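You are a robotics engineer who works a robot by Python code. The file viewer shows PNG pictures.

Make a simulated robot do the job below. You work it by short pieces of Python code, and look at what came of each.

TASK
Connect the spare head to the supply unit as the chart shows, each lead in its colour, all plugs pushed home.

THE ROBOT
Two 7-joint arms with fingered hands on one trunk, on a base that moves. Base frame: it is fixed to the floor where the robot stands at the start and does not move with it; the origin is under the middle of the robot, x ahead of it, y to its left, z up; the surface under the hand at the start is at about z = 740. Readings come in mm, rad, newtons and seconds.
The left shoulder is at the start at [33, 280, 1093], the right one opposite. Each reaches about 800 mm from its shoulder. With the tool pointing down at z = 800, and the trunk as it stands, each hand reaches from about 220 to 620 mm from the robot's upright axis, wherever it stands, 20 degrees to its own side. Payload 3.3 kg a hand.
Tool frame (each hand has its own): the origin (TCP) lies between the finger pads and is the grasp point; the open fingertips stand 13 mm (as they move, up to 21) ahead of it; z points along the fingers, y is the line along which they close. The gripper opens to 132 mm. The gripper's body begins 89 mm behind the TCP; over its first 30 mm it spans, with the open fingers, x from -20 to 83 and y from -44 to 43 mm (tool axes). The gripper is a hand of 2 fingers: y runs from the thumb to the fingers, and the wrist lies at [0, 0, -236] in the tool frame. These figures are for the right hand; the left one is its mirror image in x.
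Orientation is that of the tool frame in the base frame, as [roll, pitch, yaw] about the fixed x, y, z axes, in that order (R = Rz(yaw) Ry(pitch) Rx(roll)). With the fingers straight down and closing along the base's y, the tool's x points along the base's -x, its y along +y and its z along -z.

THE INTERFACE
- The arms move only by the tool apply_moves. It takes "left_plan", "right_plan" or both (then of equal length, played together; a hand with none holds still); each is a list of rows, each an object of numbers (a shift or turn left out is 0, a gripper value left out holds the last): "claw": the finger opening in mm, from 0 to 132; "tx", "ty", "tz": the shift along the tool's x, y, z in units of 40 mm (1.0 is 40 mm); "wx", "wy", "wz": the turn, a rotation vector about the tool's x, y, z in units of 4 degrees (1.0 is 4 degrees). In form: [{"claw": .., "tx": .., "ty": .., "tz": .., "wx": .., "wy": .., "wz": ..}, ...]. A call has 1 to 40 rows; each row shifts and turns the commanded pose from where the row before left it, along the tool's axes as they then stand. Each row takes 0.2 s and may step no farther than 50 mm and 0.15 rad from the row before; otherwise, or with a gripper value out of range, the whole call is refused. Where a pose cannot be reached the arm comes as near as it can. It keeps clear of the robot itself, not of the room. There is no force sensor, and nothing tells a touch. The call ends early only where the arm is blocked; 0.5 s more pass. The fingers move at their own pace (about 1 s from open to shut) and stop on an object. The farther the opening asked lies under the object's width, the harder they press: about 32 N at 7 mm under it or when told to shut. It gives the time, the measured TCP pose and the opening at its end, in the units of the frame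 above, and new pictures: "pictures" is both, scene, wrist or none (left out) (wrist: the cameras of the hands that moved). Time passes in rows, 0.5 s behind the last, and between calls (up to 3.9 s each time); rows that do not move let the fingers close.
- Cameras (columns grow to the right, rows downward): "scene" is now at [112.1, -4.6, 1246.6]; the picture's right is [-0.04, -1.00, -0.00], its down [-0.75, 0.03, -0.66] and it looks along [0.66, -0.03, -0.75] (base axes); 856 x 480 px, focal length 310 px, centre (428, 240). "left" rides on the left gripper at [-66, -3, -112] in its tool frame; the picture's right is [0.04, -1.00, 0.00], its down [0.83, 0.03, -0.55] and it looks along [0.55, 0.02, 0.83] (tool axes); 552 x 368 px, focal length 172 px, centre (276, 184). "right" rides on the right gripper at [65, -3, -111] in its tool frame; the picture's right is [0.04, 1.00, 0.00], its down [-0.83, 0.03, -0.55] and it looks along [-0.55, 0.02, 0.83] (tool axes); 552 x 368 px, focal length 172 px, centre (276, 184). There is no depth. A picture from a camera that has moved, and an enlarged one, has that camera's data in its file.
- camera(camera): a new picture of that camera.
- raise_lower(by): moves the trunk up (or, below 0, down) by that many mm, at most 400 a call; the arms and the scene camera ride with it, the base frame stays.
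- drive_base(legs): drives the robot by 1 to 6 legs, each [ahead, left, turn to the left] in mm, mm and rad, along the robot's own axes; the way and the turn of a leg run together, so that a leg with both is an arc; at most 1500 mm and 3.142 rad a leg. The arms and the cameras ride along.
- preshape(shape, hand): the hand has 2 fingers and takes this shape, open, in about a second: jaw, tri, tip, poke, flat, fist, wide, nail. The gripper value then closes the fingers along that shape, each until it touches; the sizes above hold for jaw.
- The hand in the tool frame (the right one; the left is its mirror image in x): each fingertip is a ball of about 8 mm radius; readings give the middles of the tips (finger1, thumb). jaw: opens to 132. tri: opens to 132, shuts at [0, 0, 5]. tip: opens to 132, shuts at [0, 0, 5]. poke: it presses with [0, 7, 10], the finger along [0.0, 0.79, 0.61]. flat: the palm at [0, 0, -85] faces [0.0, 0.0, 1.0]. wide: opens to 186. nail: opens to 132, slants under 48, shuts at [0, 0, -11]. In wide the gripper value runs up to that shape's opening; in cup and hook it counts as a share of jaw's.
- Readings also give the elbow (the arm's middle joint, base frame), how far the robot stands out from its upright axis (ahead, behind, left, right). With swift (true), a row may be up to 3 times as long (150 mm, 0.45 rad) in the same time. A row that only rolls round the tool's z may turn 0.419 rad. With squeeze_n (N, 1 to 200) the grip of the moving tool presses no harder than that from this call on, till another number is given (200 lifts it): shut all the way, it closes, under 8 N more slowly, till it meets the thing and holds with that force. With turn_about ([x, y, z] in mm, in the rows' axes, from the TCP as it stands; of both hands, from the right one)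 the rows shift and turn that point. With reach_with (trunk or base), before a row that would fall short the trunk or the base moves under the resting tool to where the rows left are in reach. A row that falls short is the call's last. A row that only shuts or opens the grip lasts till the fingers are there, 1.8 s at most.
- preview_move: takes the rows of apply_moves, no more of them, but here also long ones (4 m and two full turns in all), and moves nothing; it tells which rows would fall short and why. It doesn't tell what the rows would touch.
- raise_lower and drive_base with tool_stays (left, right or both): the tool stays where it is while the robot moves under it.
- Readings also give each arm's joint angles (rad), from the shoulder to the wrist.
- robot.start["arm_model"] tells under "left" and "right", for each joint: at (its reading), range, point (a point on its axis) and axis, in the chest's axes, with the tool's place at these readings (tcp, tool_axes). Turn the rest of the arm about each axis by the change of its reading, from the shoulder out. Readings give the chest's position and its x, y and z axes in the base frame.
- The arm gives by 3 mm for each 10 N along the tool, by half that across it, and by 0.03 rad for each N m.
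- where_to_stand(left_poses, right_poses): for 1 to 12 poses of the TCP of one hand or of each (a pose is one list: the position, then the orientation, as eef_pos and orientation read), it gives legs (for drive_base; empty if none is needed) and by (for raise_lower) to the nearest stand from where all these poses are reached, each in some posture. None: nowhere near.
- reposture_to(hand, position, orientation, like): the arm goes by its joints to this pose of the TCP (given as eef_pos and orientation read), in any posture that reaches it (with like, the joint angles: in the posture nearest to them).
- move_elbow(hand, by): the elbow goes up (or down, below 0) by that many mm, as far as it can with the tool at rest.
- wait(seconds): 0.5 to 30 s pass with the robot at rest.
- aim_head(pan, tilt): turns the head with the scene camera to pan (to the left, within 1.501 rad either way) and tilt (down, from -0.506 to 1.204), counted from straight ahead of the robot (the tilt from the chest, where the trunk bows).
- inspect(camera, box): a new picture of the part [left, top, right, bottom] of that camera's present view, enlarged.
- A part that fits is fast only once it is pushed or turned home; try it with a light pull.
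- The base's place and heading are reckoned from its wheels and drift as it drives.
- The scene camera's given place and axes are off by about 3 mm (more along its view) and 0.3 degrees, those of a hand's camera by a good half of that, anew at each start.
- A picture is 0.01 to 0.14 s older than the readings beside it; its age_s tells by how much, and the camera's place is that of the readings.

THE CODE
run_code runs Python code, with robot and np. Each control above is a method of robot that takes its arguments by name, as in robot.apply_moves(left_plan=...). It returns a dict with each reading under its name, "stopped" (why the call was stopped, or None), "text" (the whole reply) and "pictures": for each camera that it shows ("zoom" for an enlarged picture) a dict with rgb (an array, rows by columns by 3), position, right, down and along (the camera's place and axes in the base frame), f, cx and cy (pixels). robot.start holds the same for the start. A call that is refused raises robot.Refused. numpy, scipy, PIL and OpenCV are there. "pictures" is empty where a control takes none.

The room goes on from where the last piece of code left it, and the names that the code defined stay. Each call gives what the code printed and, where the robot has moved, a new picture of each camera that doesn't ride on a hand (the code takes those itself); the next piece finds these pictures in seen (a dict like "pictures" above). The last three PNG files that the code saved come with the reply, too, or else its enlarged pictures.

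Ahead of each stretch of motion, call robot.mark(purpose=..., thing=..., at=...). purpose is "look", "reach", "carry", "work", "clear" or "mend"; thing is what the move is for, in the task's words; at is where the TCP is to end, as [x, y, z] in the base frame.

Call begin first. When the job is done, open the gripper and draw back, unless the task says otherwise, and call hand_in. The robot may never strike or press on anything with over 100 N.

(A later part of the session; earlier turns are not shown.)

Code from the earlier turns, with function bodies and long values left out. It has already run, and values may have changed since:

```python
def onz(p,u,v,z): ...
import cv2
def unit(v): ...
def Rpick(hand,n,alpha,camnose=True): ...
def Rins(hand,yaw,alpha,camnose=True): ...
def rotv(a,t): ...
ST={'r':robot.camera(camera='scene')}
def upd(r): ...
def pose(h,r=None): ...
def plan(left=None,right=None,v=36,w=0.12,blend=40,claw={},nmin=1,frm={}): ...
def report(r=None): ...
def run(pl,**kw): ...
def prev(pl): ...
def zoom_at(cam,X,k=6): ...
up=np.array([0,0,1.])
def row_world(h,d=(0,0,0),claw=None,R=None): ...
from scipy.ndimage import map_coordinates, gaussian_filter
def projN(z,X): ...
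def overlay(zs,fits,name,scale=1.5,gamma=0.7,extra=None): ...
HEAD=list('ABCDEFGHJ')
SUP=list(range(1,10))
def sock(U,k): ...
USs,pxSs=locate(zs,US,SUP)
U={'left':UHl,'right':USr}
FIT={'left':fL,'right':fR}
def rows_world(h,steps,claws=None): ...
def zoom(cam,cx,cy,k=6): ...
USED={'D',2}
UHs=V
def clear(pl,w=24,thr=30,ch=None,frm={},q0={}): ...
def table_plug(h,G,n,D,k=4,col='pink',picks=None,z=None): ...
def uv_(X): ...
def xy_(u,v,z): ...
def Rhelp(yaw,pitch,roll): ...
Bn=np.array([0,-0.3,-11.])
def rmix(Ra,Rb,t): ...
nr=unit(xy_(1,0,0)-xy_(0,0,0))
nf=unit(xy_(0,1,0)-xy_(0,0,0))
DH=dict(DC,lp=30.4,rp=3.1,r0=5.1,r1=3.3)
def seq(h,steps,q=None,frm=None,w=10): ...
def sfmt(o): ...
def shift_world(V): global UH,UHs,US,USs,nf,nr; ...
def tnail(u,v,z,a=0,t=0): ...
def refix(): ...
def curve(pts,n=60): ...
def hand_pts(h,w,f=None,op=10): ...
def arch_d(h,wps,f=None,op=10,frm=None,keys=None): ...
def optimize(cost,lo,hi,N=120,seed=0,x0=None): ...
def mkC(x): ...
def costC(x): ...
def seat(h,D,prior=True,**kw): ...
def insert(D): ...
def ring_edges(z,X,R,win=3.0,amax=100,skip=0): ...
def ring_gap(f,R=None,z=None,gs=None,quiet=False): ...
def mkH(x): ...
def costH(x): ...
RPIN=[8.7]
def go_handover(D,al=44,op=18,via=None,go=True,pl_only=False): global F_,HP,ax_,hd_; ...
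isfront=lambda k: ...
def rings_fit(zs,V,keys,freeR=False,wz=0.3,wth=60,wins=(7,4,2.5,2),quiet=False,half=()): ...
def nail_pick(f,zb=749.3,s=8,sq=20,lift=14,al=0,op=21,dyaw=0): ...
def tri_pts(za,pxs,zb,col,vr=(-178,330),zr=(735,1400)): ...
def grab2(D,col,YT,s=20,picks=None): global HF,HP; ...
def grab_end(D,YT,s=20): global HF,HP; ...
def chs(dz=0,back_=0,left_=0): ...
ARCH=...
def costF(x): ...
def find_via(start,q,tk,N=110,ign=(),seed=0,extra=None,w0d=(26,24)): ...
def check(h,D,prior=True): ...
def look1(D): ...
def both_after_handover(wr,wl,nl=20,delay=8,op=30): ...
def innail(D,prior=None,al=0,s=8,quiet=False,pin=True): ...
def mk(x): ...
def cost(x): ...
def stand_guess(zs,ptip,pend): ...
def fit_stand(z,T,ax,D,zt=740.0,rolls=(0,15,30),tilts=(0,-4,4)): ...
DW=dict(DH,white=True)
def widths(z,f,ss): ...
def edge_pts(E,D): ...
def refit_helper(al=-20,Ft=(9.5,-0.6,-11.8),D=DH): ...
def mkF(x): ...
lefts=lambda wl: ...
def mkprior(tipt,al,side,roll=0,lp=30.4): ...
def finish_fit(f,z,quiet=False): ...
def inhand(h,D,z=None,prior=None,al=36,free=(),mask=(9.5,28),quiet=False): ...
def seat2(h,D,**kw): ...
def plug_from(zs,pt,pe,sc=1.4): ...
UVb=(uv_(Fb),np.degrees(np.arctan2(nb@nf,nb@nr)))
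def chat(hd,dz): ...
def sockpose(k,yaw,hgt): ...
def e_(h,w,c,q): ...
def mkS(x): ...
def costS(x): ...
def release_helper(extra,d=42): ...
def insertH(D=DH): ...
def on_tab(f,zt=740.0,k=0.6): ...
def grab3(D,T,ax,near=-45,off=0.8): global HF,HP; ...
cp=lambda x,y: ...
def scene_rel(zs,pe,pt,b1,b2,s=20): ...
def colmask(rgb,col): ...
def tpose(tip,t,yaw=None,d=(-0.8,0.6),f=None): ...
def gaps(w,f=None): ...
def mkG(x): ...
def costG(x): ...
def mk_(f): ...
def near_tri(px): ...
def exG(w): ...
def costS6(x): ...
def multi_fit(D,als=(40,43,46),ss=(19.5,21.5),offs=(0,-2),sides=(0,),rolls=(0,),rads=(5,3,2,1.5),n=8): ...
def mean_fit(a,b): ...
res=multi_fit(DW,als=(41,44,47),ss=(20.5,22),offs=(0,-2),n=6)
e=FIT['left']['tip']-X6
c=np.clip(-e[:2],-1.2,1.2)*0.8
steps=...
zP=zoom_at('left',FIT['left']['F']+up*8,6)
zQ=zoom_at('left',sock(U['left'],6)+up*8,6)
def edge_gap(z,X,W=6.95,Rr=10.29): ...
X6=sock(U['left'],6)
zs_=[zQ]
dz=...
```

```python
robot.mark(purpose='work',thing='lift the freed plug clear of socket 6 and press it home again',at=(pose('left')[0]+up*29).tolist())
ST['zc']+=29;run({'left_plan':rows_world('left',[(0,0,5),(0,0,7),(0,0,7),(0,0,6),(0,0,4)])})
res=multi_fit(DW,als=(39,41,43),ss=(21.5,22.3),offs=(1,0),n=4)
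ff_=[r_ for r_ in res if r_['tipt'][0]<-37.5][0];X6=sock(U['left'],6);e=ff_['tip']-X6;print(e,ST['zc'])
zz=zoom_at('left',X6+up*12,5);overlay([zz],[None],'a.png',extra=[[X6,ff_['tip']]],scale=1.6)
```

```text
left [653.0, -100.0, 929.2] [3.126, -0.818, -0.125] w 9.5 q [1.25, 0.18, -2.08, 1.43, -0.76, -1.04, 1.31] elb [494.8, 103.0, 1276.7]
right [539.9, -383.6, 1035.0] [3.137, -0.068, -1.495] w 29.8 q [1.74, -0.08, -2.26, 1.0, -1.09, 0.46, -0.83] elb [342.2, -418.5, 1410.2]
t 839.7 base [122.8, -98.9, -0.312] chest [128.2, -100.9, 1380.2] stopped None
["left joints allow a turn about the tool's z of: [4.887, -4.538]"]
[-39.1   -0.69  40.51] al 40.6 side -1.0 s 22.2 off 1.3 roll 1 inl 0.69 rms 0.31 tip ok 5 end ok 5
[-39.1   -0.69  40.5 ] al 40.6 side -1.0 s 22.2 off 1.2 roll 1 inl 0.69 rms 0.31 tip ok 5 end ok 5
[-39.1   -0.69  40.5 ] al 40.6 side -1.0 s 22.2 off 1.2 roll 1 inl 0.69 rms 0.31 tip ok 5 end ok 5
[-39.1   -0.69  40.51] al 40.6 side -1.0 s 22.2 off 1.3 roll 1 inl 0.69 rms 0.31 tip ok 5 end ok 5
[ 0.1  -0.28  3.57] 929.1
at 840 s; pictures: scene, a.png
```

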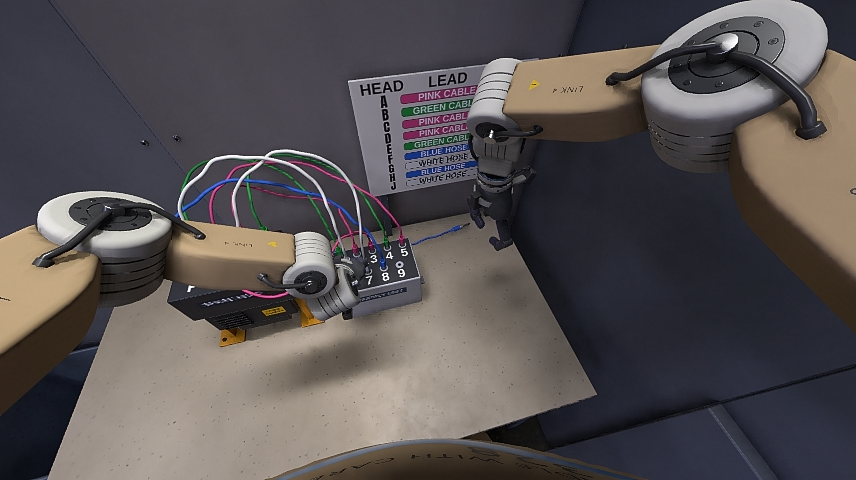

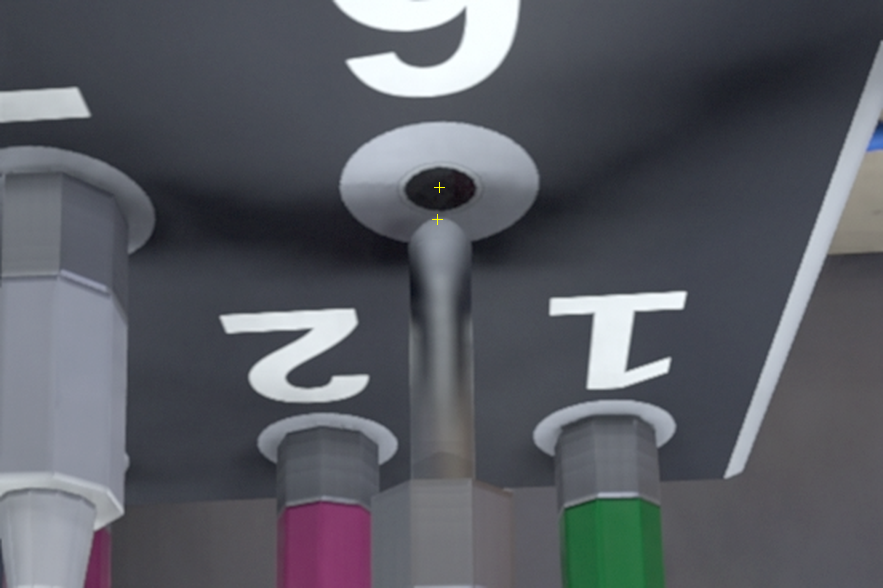

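```python
FIT['left']=ff_
steps=[(0,0,-2.5),(0,0,-4),(0,0,-6),(0,0,-6),(0,0,-6),(0,0,-4),(0,0,-3.4),(0,0,-3.0),(0,0,-2.8),(0,0,-2.4),(0,0,-2.1)]
ST['zc']+=sum(s[2] for s in steps);run({'left_plan':rows_world('left',steps)+[{},{}]});zP=zoom_at('left',X6+up*8,6);print('preload %.1f'%(pose('left')[0][2]-ST['zc']),edge_gap(zP,X6))
if edge_gap(zP,X6)[0]<0.7 and pose('left')[0][2]<895:
    dz=898.4-ST['zc'];ST['zc']+=dz;run({'left_plan':rows_world('left',[(0,0,dz*0.45),(0,0,dz*0.35),(0,0,dz*0.2)])+[{}]})
    zQ=zoom_at('left',X6+up*8,6);zQ2=zoom_at('left',X6+up*8,6);print('pull %.1f'%(ST['zc']-pose('left')[0][2]),edge_gap(zQ,X6),edge_gap(zQ2,X6));overlay([zP,zQ2],[None,None],'a.png',scale=1.6)
```

```text
left [651.7, -100.5, 893.7] [3.128, -0.824, -0.126] w 9.7 q [1.2, 0.11, -2.21, 1.29, -0.6, -0.99, 1.27] elb [484.2, 89.6, 1260.3]
right [538.3, -384.3, 1033.5] [3.137, -0.068, -1.495] w 29.8 q [1.73, -0.08, -2.27, 0.98, -1.08, 0.47, -0.84] elb [341.0, -418.4, 1408.7]
t 842.5 base [122.7, -98.9, -0.312] chest [124.3, -100.0, 1380.4] stopped None
["left joints allow a turn about the tool's z of: [4.712, -4.363]"]
preload 6.8 (np.float64(0.2381728753903778), np.float64(-0.3381728753903952))
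left [651.6, -99.6, 895.3] [3.129, -0.814, -0.128] w 9.8 q [1.21, 0.12, -2.19, 1.32, -0.62, -1.0, 1.28] elb [483.4, 94.9, 1265.0]
right [541.6, -384.6, 1035.0] [3.134, -0.067, -1.494] w 29.8 q [1.74, -0.07, -2.26, 1.0, -1.09, 0.46, -0.83] elb [345.2, -418.2, 1409.5]
t 843.4 base [122.8, -98.9, -0.312] chest [129.2, -99.4, 1378.9] stopped None
["left joints allow a turn about the tool's z of: [4.712, -4.538]"]
pull 3.1 (np.float64(0.21026096075765843), np.float64(-0.06026096075767673)) (np.float64(0.21026096075765843), np.float64(-0.06026096075767673))
at 843 s; pictures: scene, a.png
```

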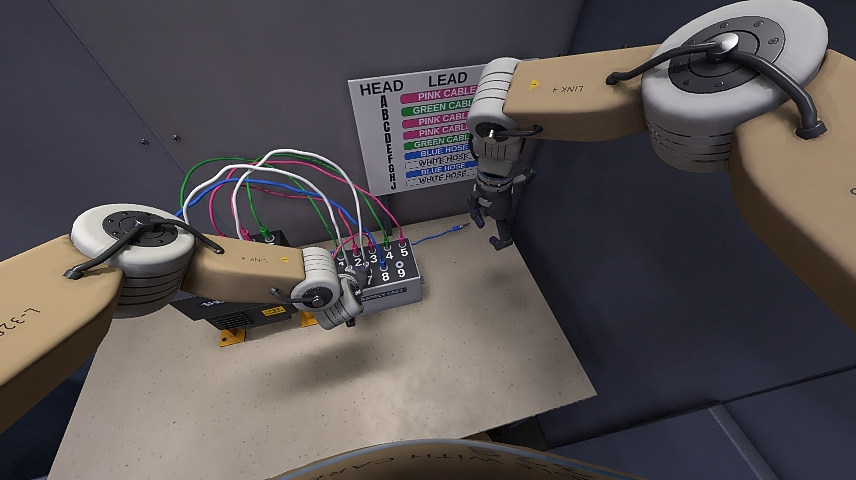

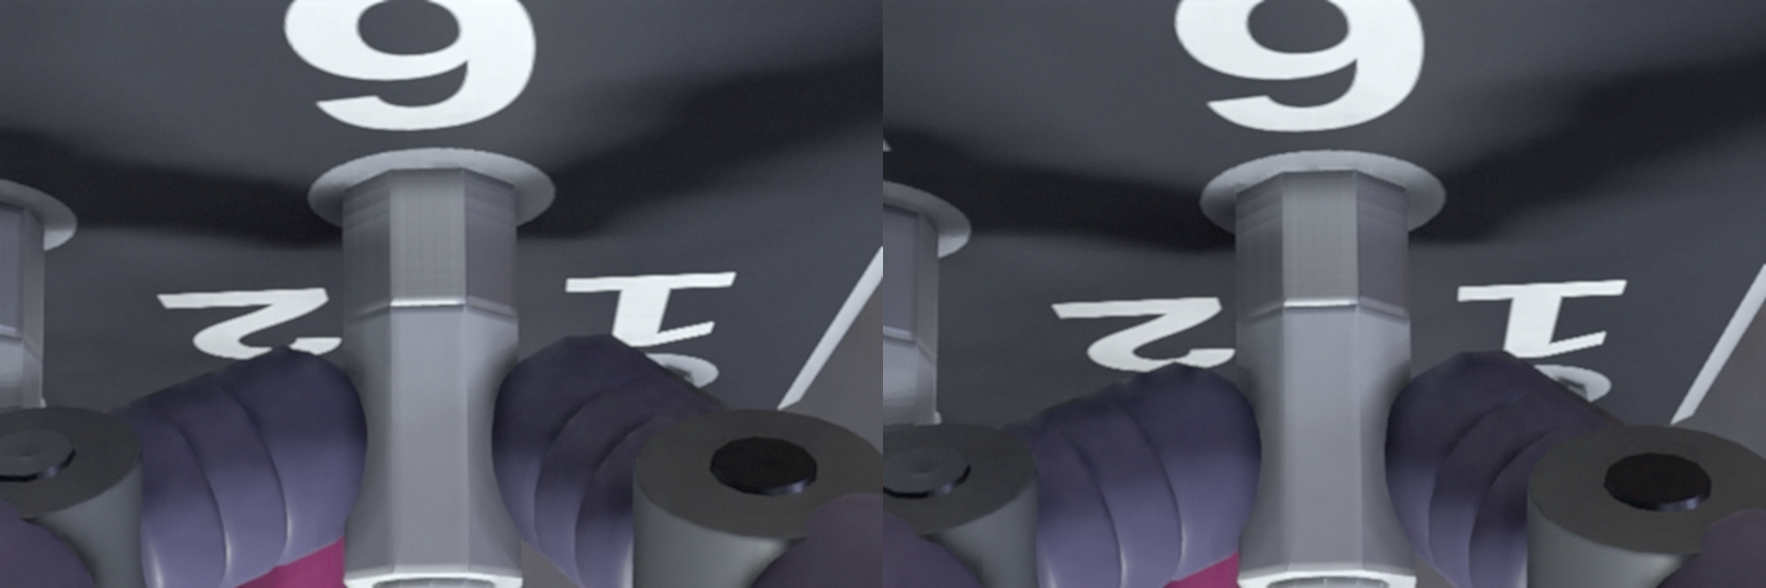

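```python
zQ3=zoom_at('left',X6+up*8,6);print(edge_gap(zQ3,X6))
USED.add(6)
p,R=pose('left');p=np.array([p[0],p[1],895.9]);WL=(np.array([566,-125,1040.]),Rins('left',-36,42))
wl=[(p+nf*24+up*9,R),(xy_(36,140,935),rmix(R,WL[1],0.25)),WL]
pl=plan(left=wl,v=30,blend=36,frm={'left':(p,R)});pl['left_plan']=[row_world('left',(0,0,-2.5)),{'claw':19}]+pl['left_plan'];pl['left_plan'][6]['claw']=30
clear(pl,w=18);r=prev(pl);print({k:round(arch_d('left',wl,None,22,keys=[k]),1) for k in ARCH})
if 'short' not in r['text'] and edge_gap(zQ3,X6)[0]<0.5:
    robot.mark(purpose='clear',thing='white hose plug in supply socket 6',at=WL[0].tolist());run(pl)
    zs=zoom_at('scene',xy_(-40,40,1050),2.0);zl=zoom('left',276,184,1.0);overlay([zs,zl],[None,None],'a.png',scale=1.3)
overlay([zQ3],[None],'b.png',scale=1.0)
```

```text
(np.float64(0.21026096075765843), np.float64(-0.06026096075767673))
left margin 0.37 {'supply': (10.2, 0, 0), 'plug6': (-1.3, 0, 0), 'plug7': (-1.4, 1, 10)} end q [1.58, 0.33, -2.18, 2.1, -0.71, -1.09, 1.16] elb [ 523.  144. 1365.]
{'left_plan': 10} every row is in reach
left fingertips at the last pose, as now bent (base frame): [[564.0, -137.0, 1037.0], [576.0, -118.0, 1037.0]]
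{'A3': np.float64(14.4), 'F8': np.float64(34.9), 'J7': np.float64(3.8)}
left [567.0, -126.9, 1040.4] [-3.141, -0.84, -0.624] w 30.6 q [1.57, 0.33, -2.15, 2.11, -0.77, -1.1, 1.19] elb [519.3, 146.2, 1365.2]
right [541.2, -384.2, 1035.3] [3.135, -0.066, -1.493] w 29.8 q [1.74, -0.08, -2.27, 1.0, -1.08, 0.46, -0.83] elb [345.2, -418.2, 1409.5]
t 847.0 base [122.8, -98.9, -0.312] chest [127.9, -100.0, 1380.1] stopped None
["left joints allow a turn about the tool's z of: [4.538, -5.236]"]
at 847 s; pictures: scene, a.png, b.png
```

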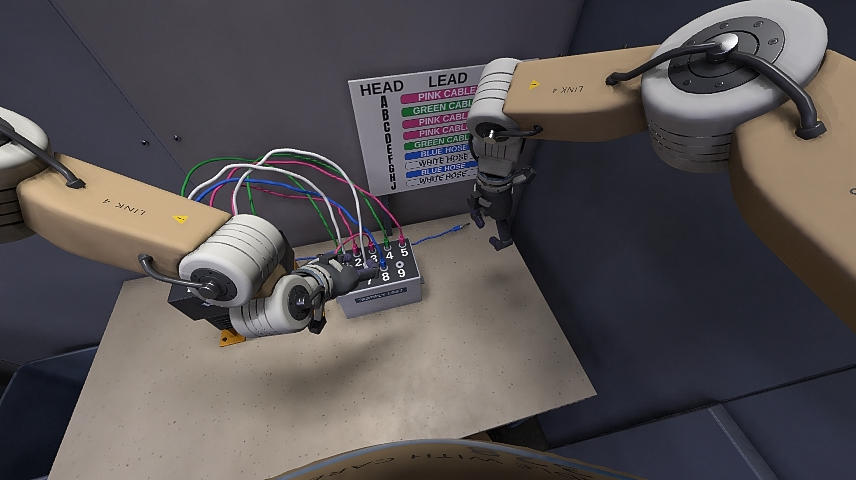

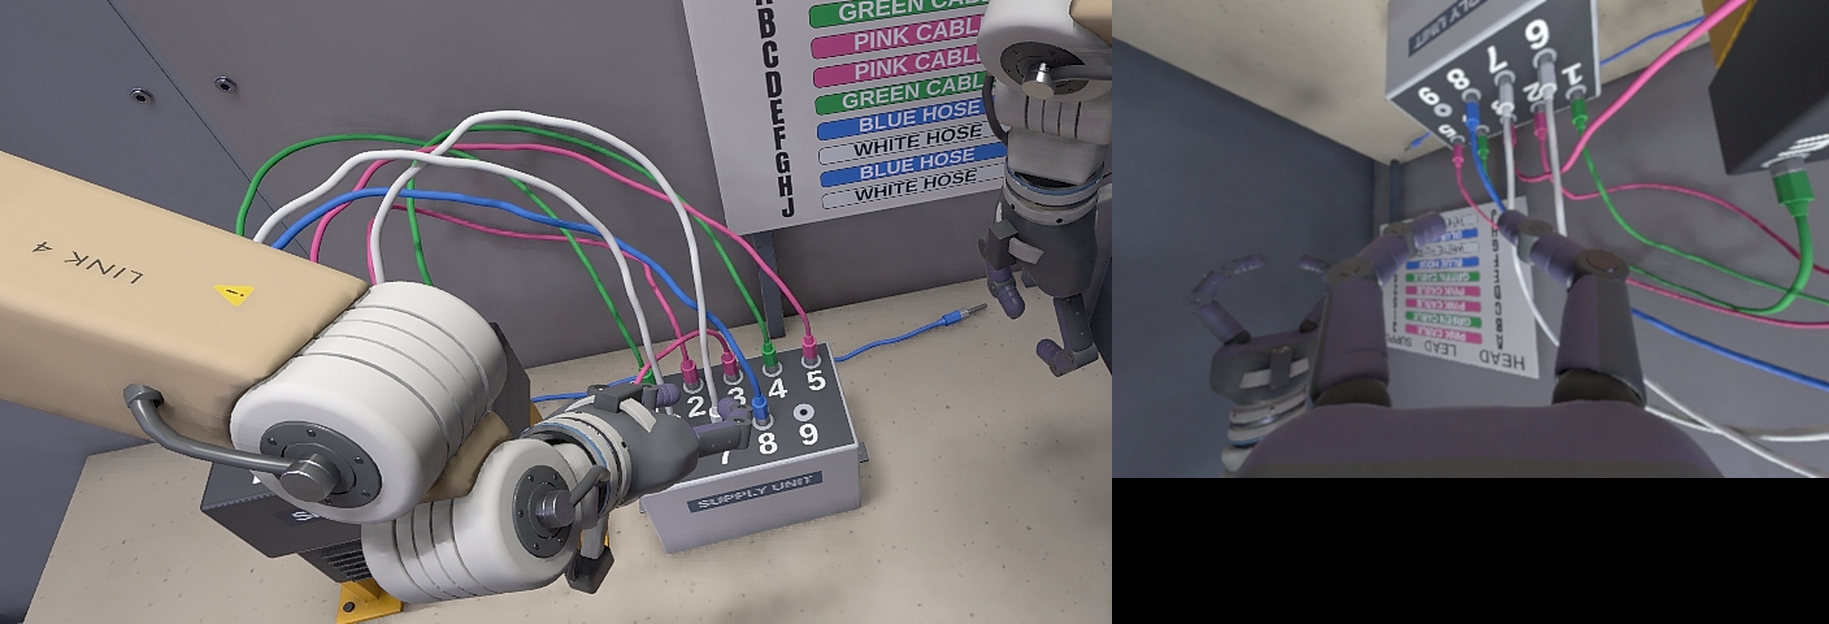

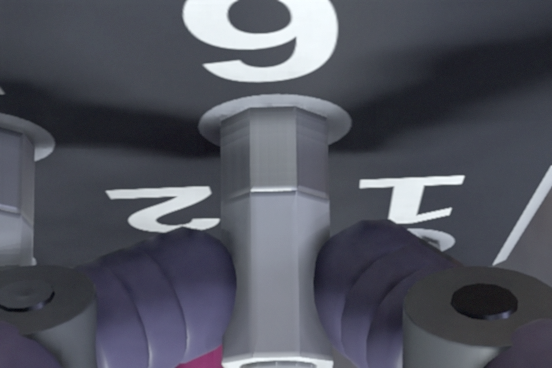

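```python
o,q=seq('right',[('turn',26.5),('ride',-240),('arm',[tnail(372,-95,790,-10,10),tnail(374,-114,751,-10,10)])]);print(sfmt(o),q.round(2))
ARCH['G6']=curve([(-229,61,1033),(-228,55,1085),(-210,35,1140),(-165,15,1185),(-100,10,1185),(-40,25,1130),(5,50,1040),(18,62,970),(20,61,912)])
ARCHUV={k:np.array([uv_(x) for x in a]) for k,a in ARCH.items()}
robot.mark(purpose='reach',thing='plug of the last blue hose',at=tnail(374,-114,751,-10,10)[0].tolist())
r=upd(robot.drive_base(legs=[[0,0,float(np.radians(26.5)-ST['r']['robot x, y, heading'][2])]],tool_stays='right'));report()
print([l for l in r['text'].split('\n') if not l.startswith(('left_','right_'))])
```

```text
0.16 66 rwall | 9.00 71 rwall | 0.20 12 chart [ 1.61  0.9  -2.34  0.75 -0.81  0.43 -1.09]
left [461.5, 187.1, 1040.3] [-3.137, -0.838, 0.142] w 30.6 q [1.57, 0.33, -2.16, 2.1, -0.74, -1.1, 1.16] elb [240.4, 350.4, 1369.2]
right [536.7, -388.5, 1034.8] [3.137, -0.064, -1.498] w 29.8 q [1.99, 1.31, -2.28, 2.22, -1.32, -0.12, -0.32] elb [469.9, -547.0, 1407.2]
t 853.7 base [119.6, -99.9, 0.458] chest [127.0, -98.7, 1383.1] stopped None
['time_s: 853.7', 'trunk travel left (down, up): [-664.0, 96.0]', 'robot x, y, heading: [119.6, -99.9, 0.458]', 'stands out: [457.0, 306.0, 417.0, 628.0]', 'chest position: [127.0, -98.7, 1383.1]', 'chest axes: [[0.8976, 0.4408, -0.0045], [-0.4408, 0.8976, 0.0014], [0.0047, 0.0007, 1.0]]', 'head pan, tilt: [-0.051, 0.901]']
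at 854 s; pictures: scene
```

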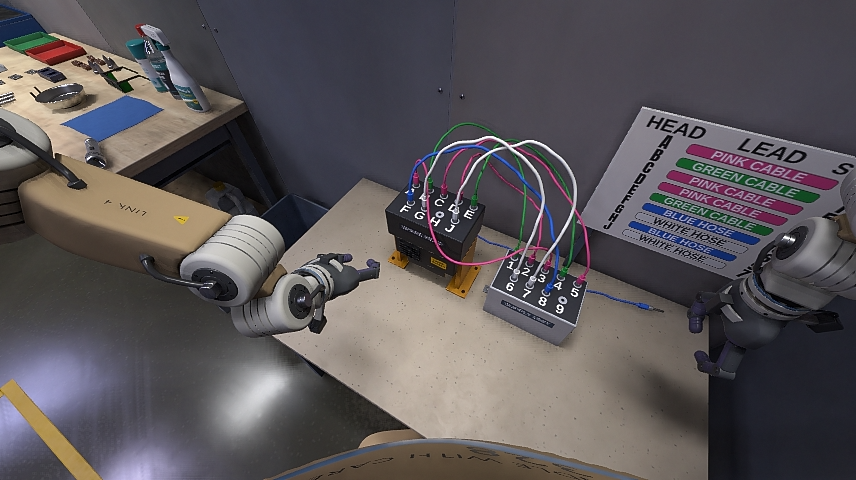

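```python
V=refix();shift_world(V);ARCH={k:np.array([xy_(*x) for x in a]) for k,a in ARCHUV.items()}
zs=zoom_at('scene',xy_(320,-90,746),6);zs2=zoom_at('scene',xy_(-40,30,1020),3.2)
overlay([zs,zs2],[None,None],'a.png',scale=1.15,extra=[[xy_(*UVb[0]),xy_(472,-146,740),xy_(502,-146,740),xy_(400,-175,740)],[sock(USs,k) for k in SUP]+[sock(UHs,k) for k in HEAD]])
print(uv_(np.array(ST['r']['right_elbow'])))
```

```text
refix 2 holes, shift [-0.29 -3.18  0.  ] turn -0.26
[ 483.28  201.2  1407.2 ]
at 854 s; pictures: a.png
```

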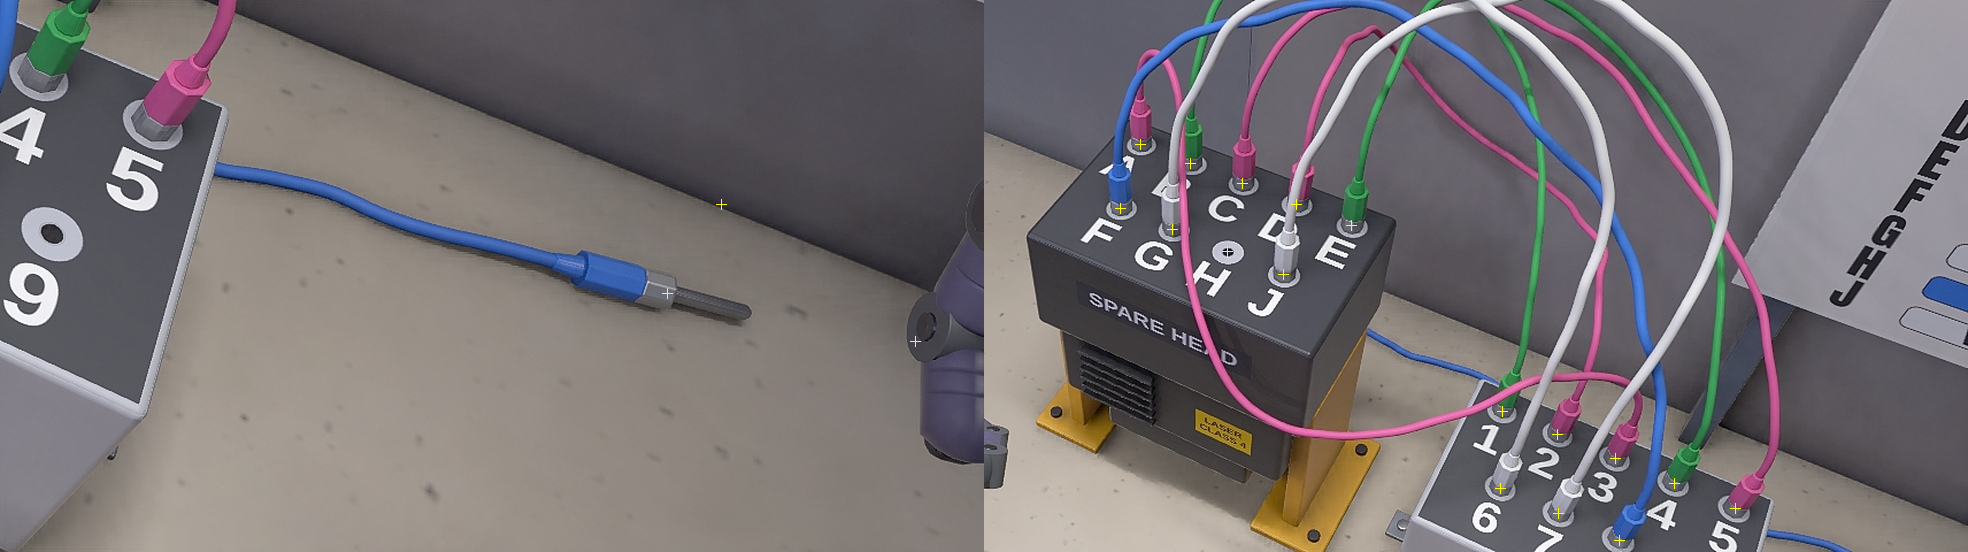

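```python
Fb,nb=plug_from(zs,(750,313),(556,263),1.15)
def lean(G,n,zb,t,al=3):
    R=Rpick('right',n,al);fr=unit(np.cross(n,up));fr=fr*np.sign(fr@nf);Rt=rotv(np.cross(up,fr),np.radians(t))@R;return np.array([G[0],G[1],zb])-Rt@Bn,Rt
Gb=Fb-8*nb;wh=lean(Gb+nf*6,nb,783,10);print(uv_(wh[0]),uv_(wh[0]-wh[1][:,2]*236))
o,q=seq('right',[('ride',-240),('arm',[(xy_(352,20,800),rmix(pose('right')[1],wh[1],0.7)),wh]),('arm',[lean(Gb+nf*2,nb,762,10),lean(Gb,nb,751,10)])]);print(sfmt(o),q.round(2))
r=upd(robot.raise_lower(by=-240));report()
pl=plan(right=[(xy_(355,10,803),rmix(pose('right')[1],wh[1],0.7)),wh],v=28,blend=40,claw={'right':24});clear(pl,w=24,thr=60);r=prev(pl)
r2=prev(plan(right=[(xy_(355,10,803),rmix(pose('right')[1],wh[1],0.7)),wh,lean(Gb,nb,750,10)],v=28))
if 'short' not in r['text']+r2['text'] and not ST['r']['stopped']:
    run(pl);fb=table_plug('right',Fb-19*nb,nb,DH,col='blue');overlay([fb['z'],zoom_at('scene',pose('right')[0]+up*150,2.5)],[fb,None],'a.png',scale=1.3)
```

```text
[ 381.  -115.5  747. ] len 71.9 dir -12
[ 373.41 -109.53  772.13] [ 370.06  -66.91 1004.23]
9.00 69 rwall | 0.17 19 chart | 9.00 1000000000 None [ 1.57  0.89 -2.27  0.7  -0.84  0.4  -1.16]
left [460.4, 187.8, 801.7] [-3.135, -0.839, 0.14] w 30.6 q [0.96, 0.57, -1.38, 2.13, -0.82, -1.25, 0.46] elb [151.8, 379.4, 987.4]
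right [535.7, -387.7, 794.9] [3.139, -0.064, -1.498] w 29.8 q [1.66, 1.38, -1.82, 2.25, -1.46, -0.14, -0.32] elb [468.7, -553.0, 1137.6]
t 857.2 base [119.6, -99.9, 0.456] chest [133.8, -94.7, 1143.2] stopped None
right margin 0.00 {'table': (14.7, 11, 8), 'rwall': (53.0, 2, 23), 'wall': (14.9, 11, 4), 'chart': (19.4, 11, 17), 'post': (32.1, 11, 19)} end q [1.26, 0.92, -0.96, 0.46, -1.32, -0.39, -1.83] elb [ 537. -449. 1090.]
{'right_plan': 12} every row is in reach
right fingertips at the last pose, as now bent (base frame): [[767.0, -470.0, 779.0], [813.0, -465.0, 788.0]]
{'right_plan': 13} every row is in reach
right fingertips at the last pose, as now bent (base frame): [[773.0, -471.0, 746.0], [819.0, -466.0, 755.0]]
left [460.5, 187.4, 801.4] [-3.135, -0.837, 0.141] w 30.6 q [0.96, 0.57, -1.38, 2.13, -0.81, -1.25, 0.46] elb [151.8, 379.4, 987.4]
right [791.5, -470.3, 771.9] [-2.971, -0.051, -1.471] w 22.9 q [1.54, 0.98, -1.86, 0.74, -1.13, 0.15, -1.39] elb [538.9, -460.7, 1120.5]
t 860.1 base [119.6, -99.9, 0.456] chest [135.3, -95.6, 1144.0] stopped None
["right joints allow a turn about the tool's z of: [4.887, -1.92]"]
right G [ 791.6  -458.99  747.32] n [ 0.08 -1.    0.  ] roll 3.6 inl 0.87 G-ball [ -0.82  11.48 -19.37]
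at 860 s; pictures: scene, a.png
```

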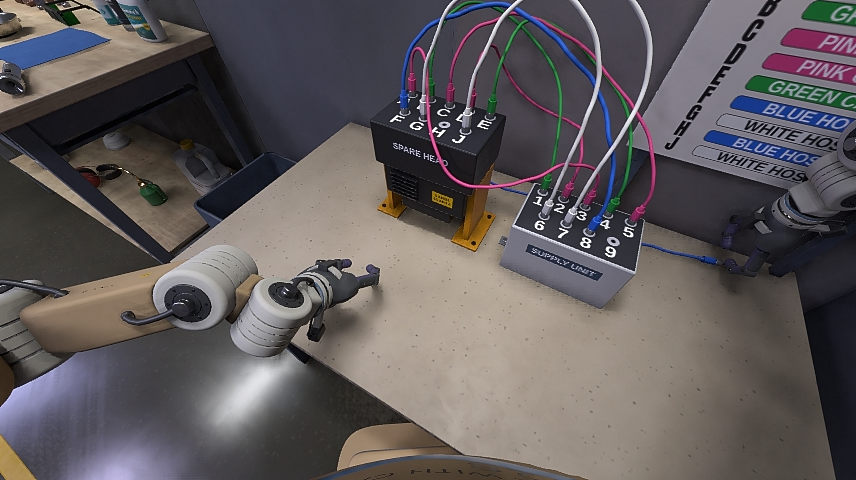

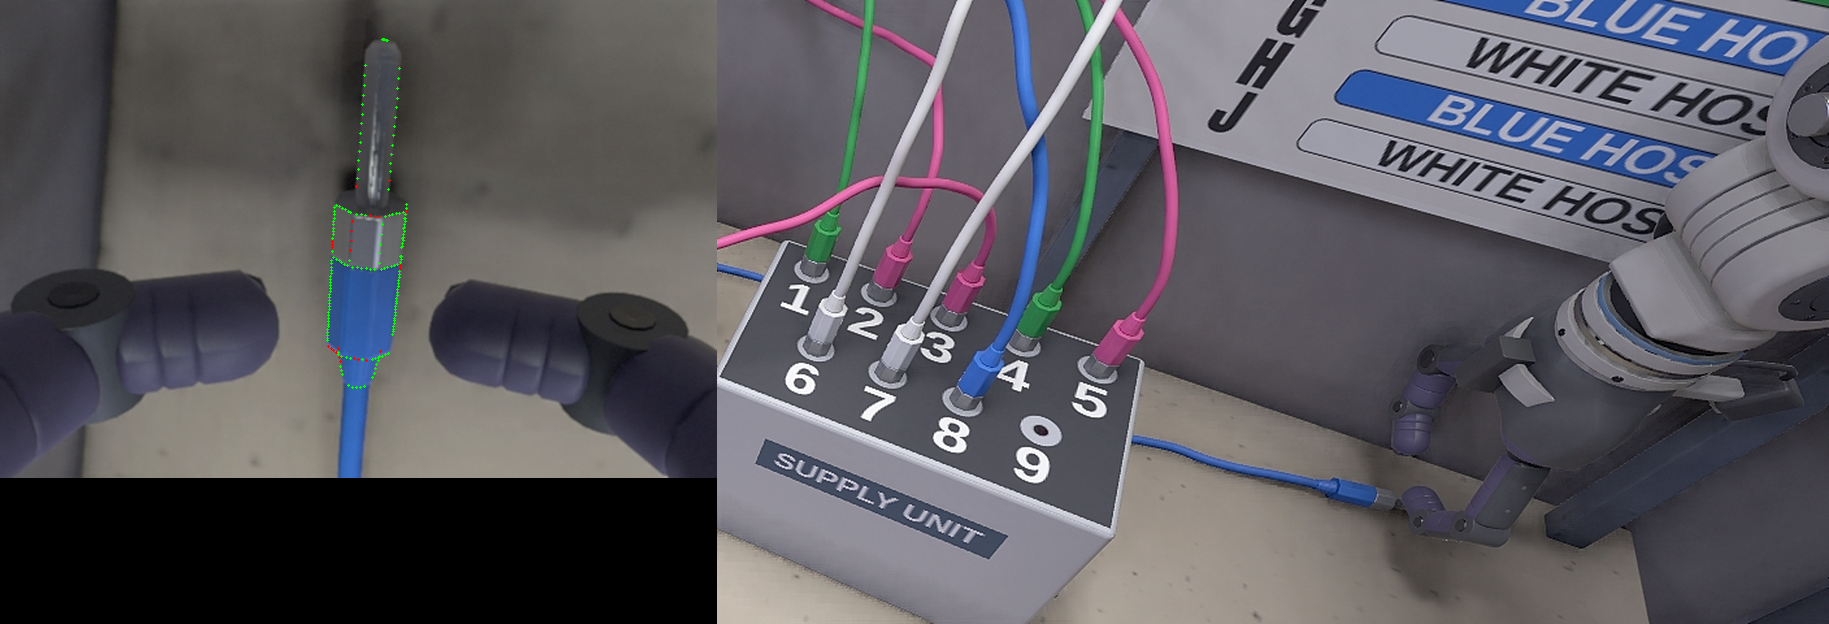

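```python
G=fb['F']+8*fb['ax'];print(uv_(G),uv_(Gb),'wall by hand cam',uv_(onz(fb['z'],103/1.3,200/1.3,740)))
TL=9.5;w1=lean(G+nf*2,fb['n'],762,TL);w=lean(G+nf*0.4,fb['n'],750.8,TL)
pl=plan(right=[w1,w],v=8,w=0.06,blend=4,claw={'right':22});clear(pl,w=22,thr=30)
rw=lambda d,**k:row_world('right',d,R=w[1],**k)
pl['right_plan']+=[{},rw((0,0,-0.6),claw=0),{},{},{},rw(up*3+nf*1.5),rw(up*5+nf*5)];r=prev(pl)
if 'short' not in r['text']:
    run(pl,squeeze_n=20);HP=innail(DH,al=3,pin=False);print(HP['Ft']);overlay([HP['z'],zoom('right',276,184,1.6)],[HP,None],'a.png',scale=1.5)
```

```text
[ 373.19 -111.66  747.32] [ 373.19 -113.83  747.  ] wall by hand cam [ 359.76 -171.19  740.  ]
right margin 0.35 {'table': (-17.1, 5, 8), 'wall': (11.9, 5, 4), 'chart': (14.9, 5, 18)} end q [1.43, 0.86, -1.9, 0.54, -1.05, 0.25, -1.39] elb [ 547. -432. 1096.]
{'right_plan': 13} every row is in reach
right fingertips at the last pose, as now bent (base frame): [[766.0, -468.0, 755.0], [805.0, -465.0, 762.0]]
left [460.6, 187.4, 801.4] [-3.135, -0.837, 0.141] w 30.6 q [0.96, 0.57, -1.38, 2.13, -0.81, -1.25, 0.46] elb [151.8, 379.4, 987.4]
right [787.5, -466.2, 747.9] [-2.97, -0.049, -1.493] w 8.7 q [1.47, 0.97, -1.84, 0.74, -1.08, 0.14, -1.35] elb [533.5, -458.2, 1109.0]
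t 864.7 base [119.6, -99.9, 0.456] chest [135.2, -95.6, 1144.0] stopped None
["right joints allow a turn about the tool's z of: [6.283, -2.094]"]
helper F_t [ 8.51  0.05 -9.15] alpha -0.2 side -0.4 s 8.5 off 1.9 roll -6 inl 0.69 depth fix None
[ 8.51  0.05 -9.15]
at 865 s; pictures: scene, a.png
```

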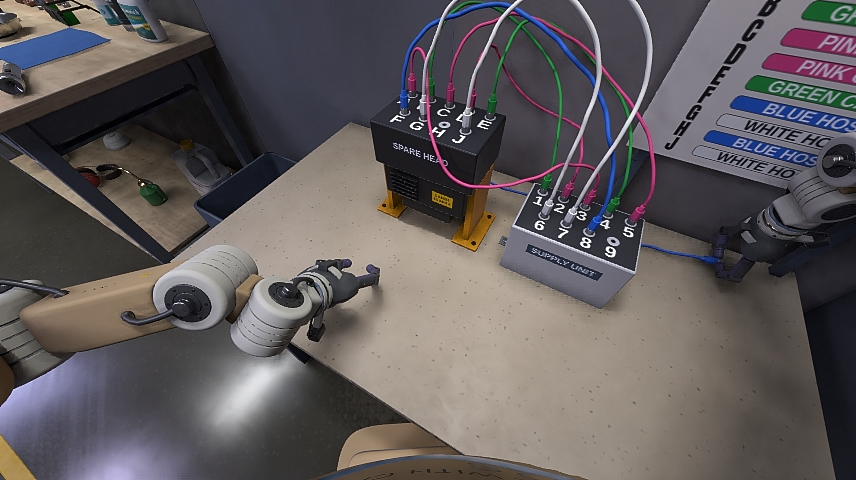

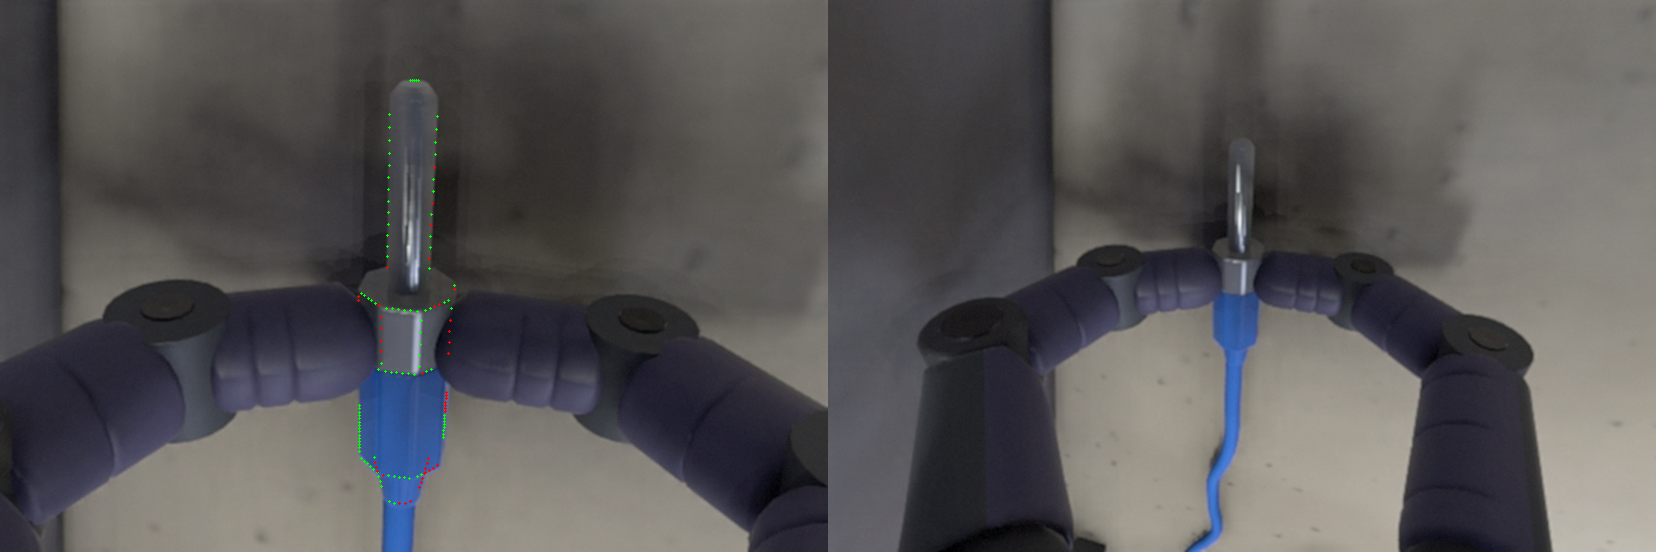

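```python
RPIN[0]=8.4;p0,R0=pose('right')
for (u,v,z,yw,pt) in [(345,15,850,-19,48),(380,0,840,-19,48),(400,-10,840,-22,50),(400,0,820,-25,52),(420,-10,830,-28,50),(385,-20,830,-22,52)]:
    W1=(xy_(u,v,z),Rhelp(yw,pt,0))
    lift=[(xy_(max(u,378),15,1230),Rhelp(-13,48,0)),(xy_(max(u,390),25,1345),Rhelp(-12,48,0)),(xy_(398,45,1358),Rhelp(-11,48,0)),(xy_(365,135,1358),Rhelp(-5,50,0)),(xy_(285,185,1358),Rhelp(3,52,0))]
    o,q=seq('right',[('arm',[(p0+up*22+nf*35+nr*6,rmix(R0,W1[1],0.3)),W1]),('ride',240),('turn',-17.8),('arm',lift[:2]),('arm',lift[2:])]);print((u,v,z,yw,pt),sfmt(o),q.round(2))
```

```text
(345, 15, 850, -19, 48) 0.00 35 rwall | 9.00 46 rwall | 0.00 46 rwall | 0.00 73 rwall | 0.00 24 rwall [ 2.27  0.45 -1.45  1.93 -1.47  0.07 -0.37]
(380, 0, 840, -19, 48) 0.31 15 rwall | 9.00 10 rwall | 0.29 16 rwall | 0.09 63 rwall | 0.02 24 rwall [ 2.29  0.45 -1.47  1.93 -1.44  0.08 -0.37]
(400, -10, 840, -22, 50) 0.34 12 rwall | 9.00 7 rwall | 0.30 13 rwall | 0.11 54 rwall | 0.03 24 rwall [ 2.3   0.45 -1.48  1.93 -1.44  0.08 -0.37]
(400, 0, 820, -25, 52) 0.32 20 rwall | 9.00 14 rwall | 0.27 21 rwall | 0.11 51 rwall | 0.03 24 rwall [ 2.3   0.45 -1.48  1.93 -1.44  0.08 -0.37]
(420, -10, 830, -28, 50) 0.32 15 rwall | 9.00 10 rwall | 0.27 16 rwall | 0.12 40 rwall | 0.03 24 rwall [ 2.3   0.45 -1.48  1.93 -1.44  0.08 -0.37]
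(385, -20, 830, -22, 52) 0.32 26 rwall | 9.00 21 rwall | 0.30 29 rwall | 0.11 60 rwall | 0.03 24 rwall [ 2.3   0.45 -1.48  1.93 -1.44  0.08 -0.37]
at 865 s; pictures: none, as the robot has not moved
```

```python
def mkW(x):
    W1=(xy_(*x[:3]),Rhelp(x[3],x[4],0));return [(p0+up*20+nf*32+nr*5,rmix(R0,W1[1],0.25)),W1]
def costW(x):
    o,q=seq('right',[('arm',mkW(x)),('ride',240),('turn',-17.8)]);mg=min(t[0] for t in o);cc=min(t[1] for t in o)
    return 150*min(mg,0.28)+1.2*min(cc,45)+0.25*x[0]-0.15*x[1]-0.3*abs(x[4]-50),sfmt(o),q.round(2)
for sd in (0,1): xW=optimize(costW,[330,-50,800,-35,45],[430,20,860,-5,72],N=60,seed=sd)
```

```text
[386.2, -50.0, 843.2, -27.0, 45.5] ('0.25 43 rwall | 9.00 41 rwall | 0.26 49 rwall', array([ 1.49, -0.06, -1.67,  0.44, -0.75, -0.43, -1.04]))
[395.1, -50.0, 833.2, -29.0, 45.0] ('0.29 44 rwall | 9.00 41 rwall | 0.30 49 rwall', array([ 1.47, -0.09, -1.68,  0.36, -0.72, -0.42, -1.05]))
at 865 s; pictures: none, as the robot has not moved
```

```python
xW=np.array([388,-48,838,-27.5,45.5]);print(costW(xW));w1=mkW(xW)
pl=plan(right=w1,v=22,w=0.10,blend=30);clear(pl,w=10,thr=70);r=prev(pl)
if 'short' not in r['text']:
    robot.mark(purpose='carry',thing='last blue hose, drawn out from behind the units',at=xy_(130,215,1370).tolist());run(pl)
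    eu=uv_(np.array(ST['r']['right_elbow']));print('elbow',eu,'wall gap',607-62-eu[0]);HP=innail(DH,prior=HP)
    overlay([HP['z'],zoom_at('scene',xy_(200,-60,830),2.5)],[HP,None],'a.png',scale=1.3)
```

```text
(np.float64(192.72904004148546), '0.27 43 rwall | 9.00 41 rwall | 0.28 49 rwall', array([ 1.48, -0.05, -1.68,  0.45, -0.75, -0.44, -1.03]))
right margin 0.25 {'table': (-4.7, 0, 8), 'rwall': (42.5, 7, 23), 'wall': (32.4, 0, 4), 'chart': (33.2, 0, 17), 'post': (46.5, 0, 19)} end q [1.44, 1.42, -1.68, 1.97, -1.21, -0.9, -0.16] elb [ 462. -562. 1128.]
{'right_plan': 10} every row is in reach
right fingertips at the last pose, as now bent (base frame): [[713.0, -471.0, 838.0], [728.0, -479.0, 855.0]]
left [460.5, 187.3, 801.5] [-3.135, -0.837, 0.141] w 30.6 q [0.96, 0.57, -1.38, 2.13, -0.81, -1.25, 0.46] elb [155.2, 376.9, 988.0]
right [727.6, -479.8, 838.2] [-2.369, -0.001, -2.053] w 8.0 q [1.44, 1.43, -1.66, 1.98, -1.24, -0.9, -0.15] elb [459.9, -565.4, 1128.5]
t 867.1 base [119.6, -99.9, 0.456] chest [133.9, -95.1, 1143.3] stopped None
["right joints allow a turn about the tool's z of: [3.142, -2.793]"]
elbow [ 502.62  209.23 1128.5 ] wall gap 42.38395206431147
helper F_t [  9.55  -0.35 -10.47] alpha -0.3 side -0.4 s 9.6 off 0.6 roll -17 inl 0.81 depth fix -2.800000000000029
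at 867 s; pictures: scene, a.png
```

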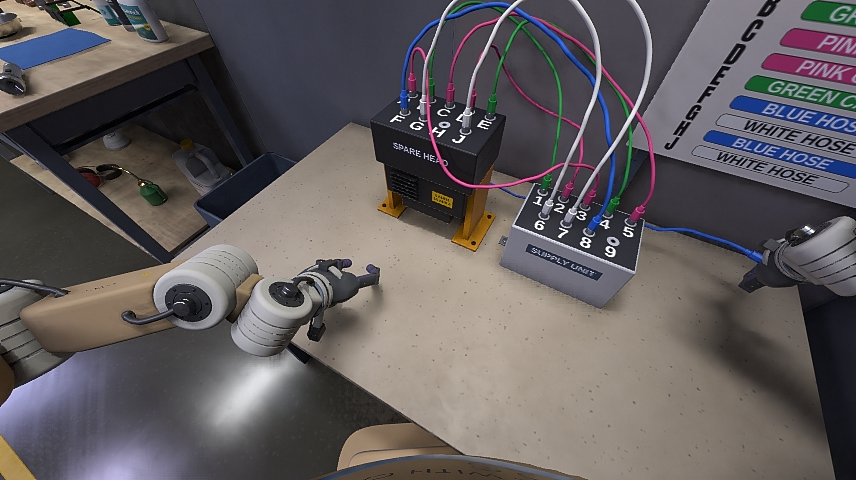

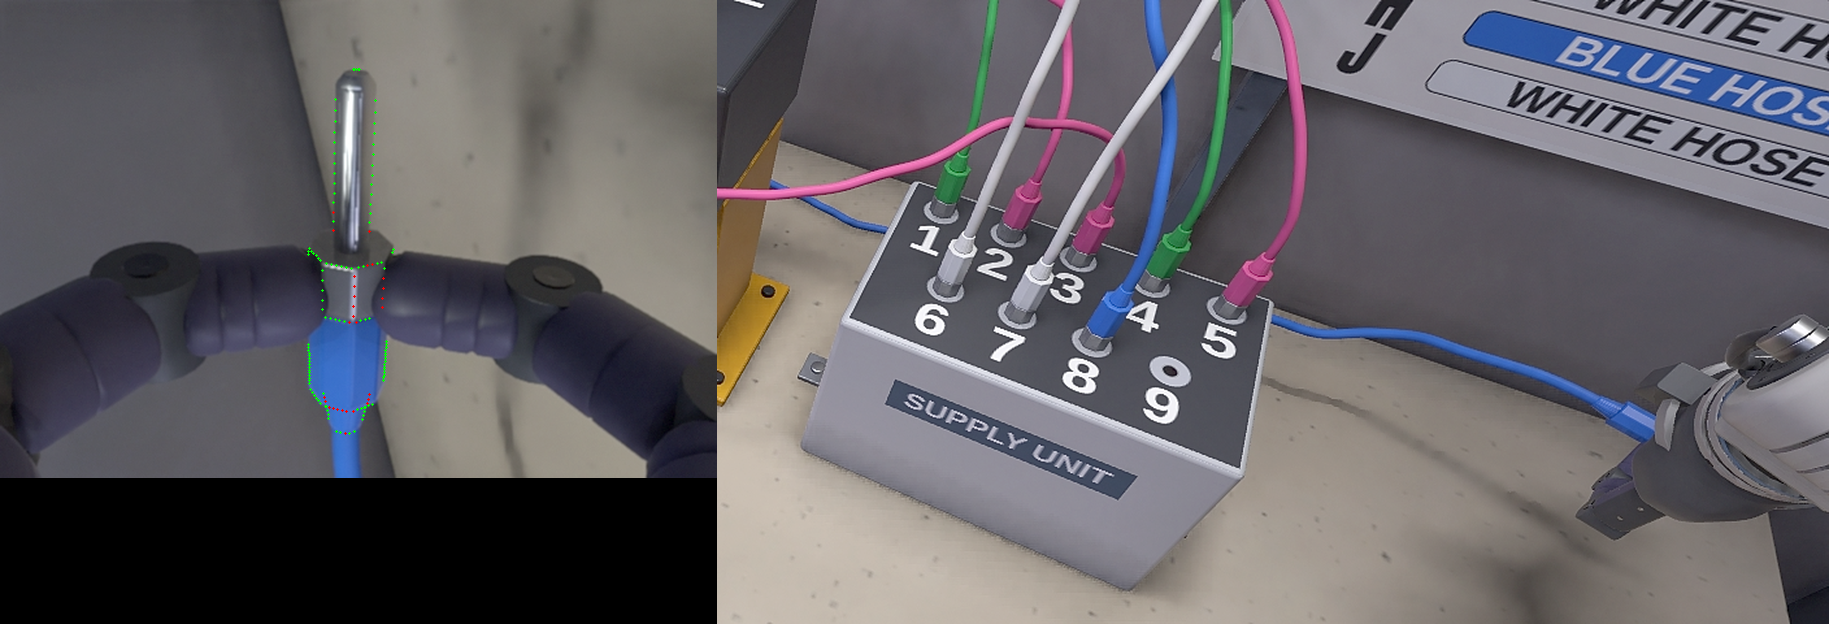

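```python
r=upd(robot.raise_lower(by=240));report();print(uv_(np.array(r['right_elbow'])));HP=innail(DH,prior=HP)
overlay([HP['z'],zoom_at('scene',xy_(170,-40,900),2.6)],[HP,None],'a.png',scale=1.3)
```

```text
left [462.3, 187.3, 1040.6] [-3.135, -0.837, 0.139] w 30.6 q [0.66, 0.56, -1.13, 2.11, -0.59, -1.27, 0.01] elb [108.2, 354.4, 1183.6]
right [727.1, -479.4, 1077.0] [-2.371, -0.005, -2.053] w 8.0 q [0.93, 1.39, -1.12, 1.94, -1.3, -0.93, -0.2] elb [449.0, -563.5, 1348.4]
t 870.5 base [119.6, -99.9, 0.456] chest [126.9, -99.0, 1382.9] stopped None
[ 501.86  220.27 1348.4 ]
helper F_t [  9.53  -0.32 -10.5 ] alpha -0.8 side -0.4 s 9.5 off 0.6 roll -15 inl 0.73 depth fix -2.7000000000000295
at 871 s; pictures: scene, a.png
```

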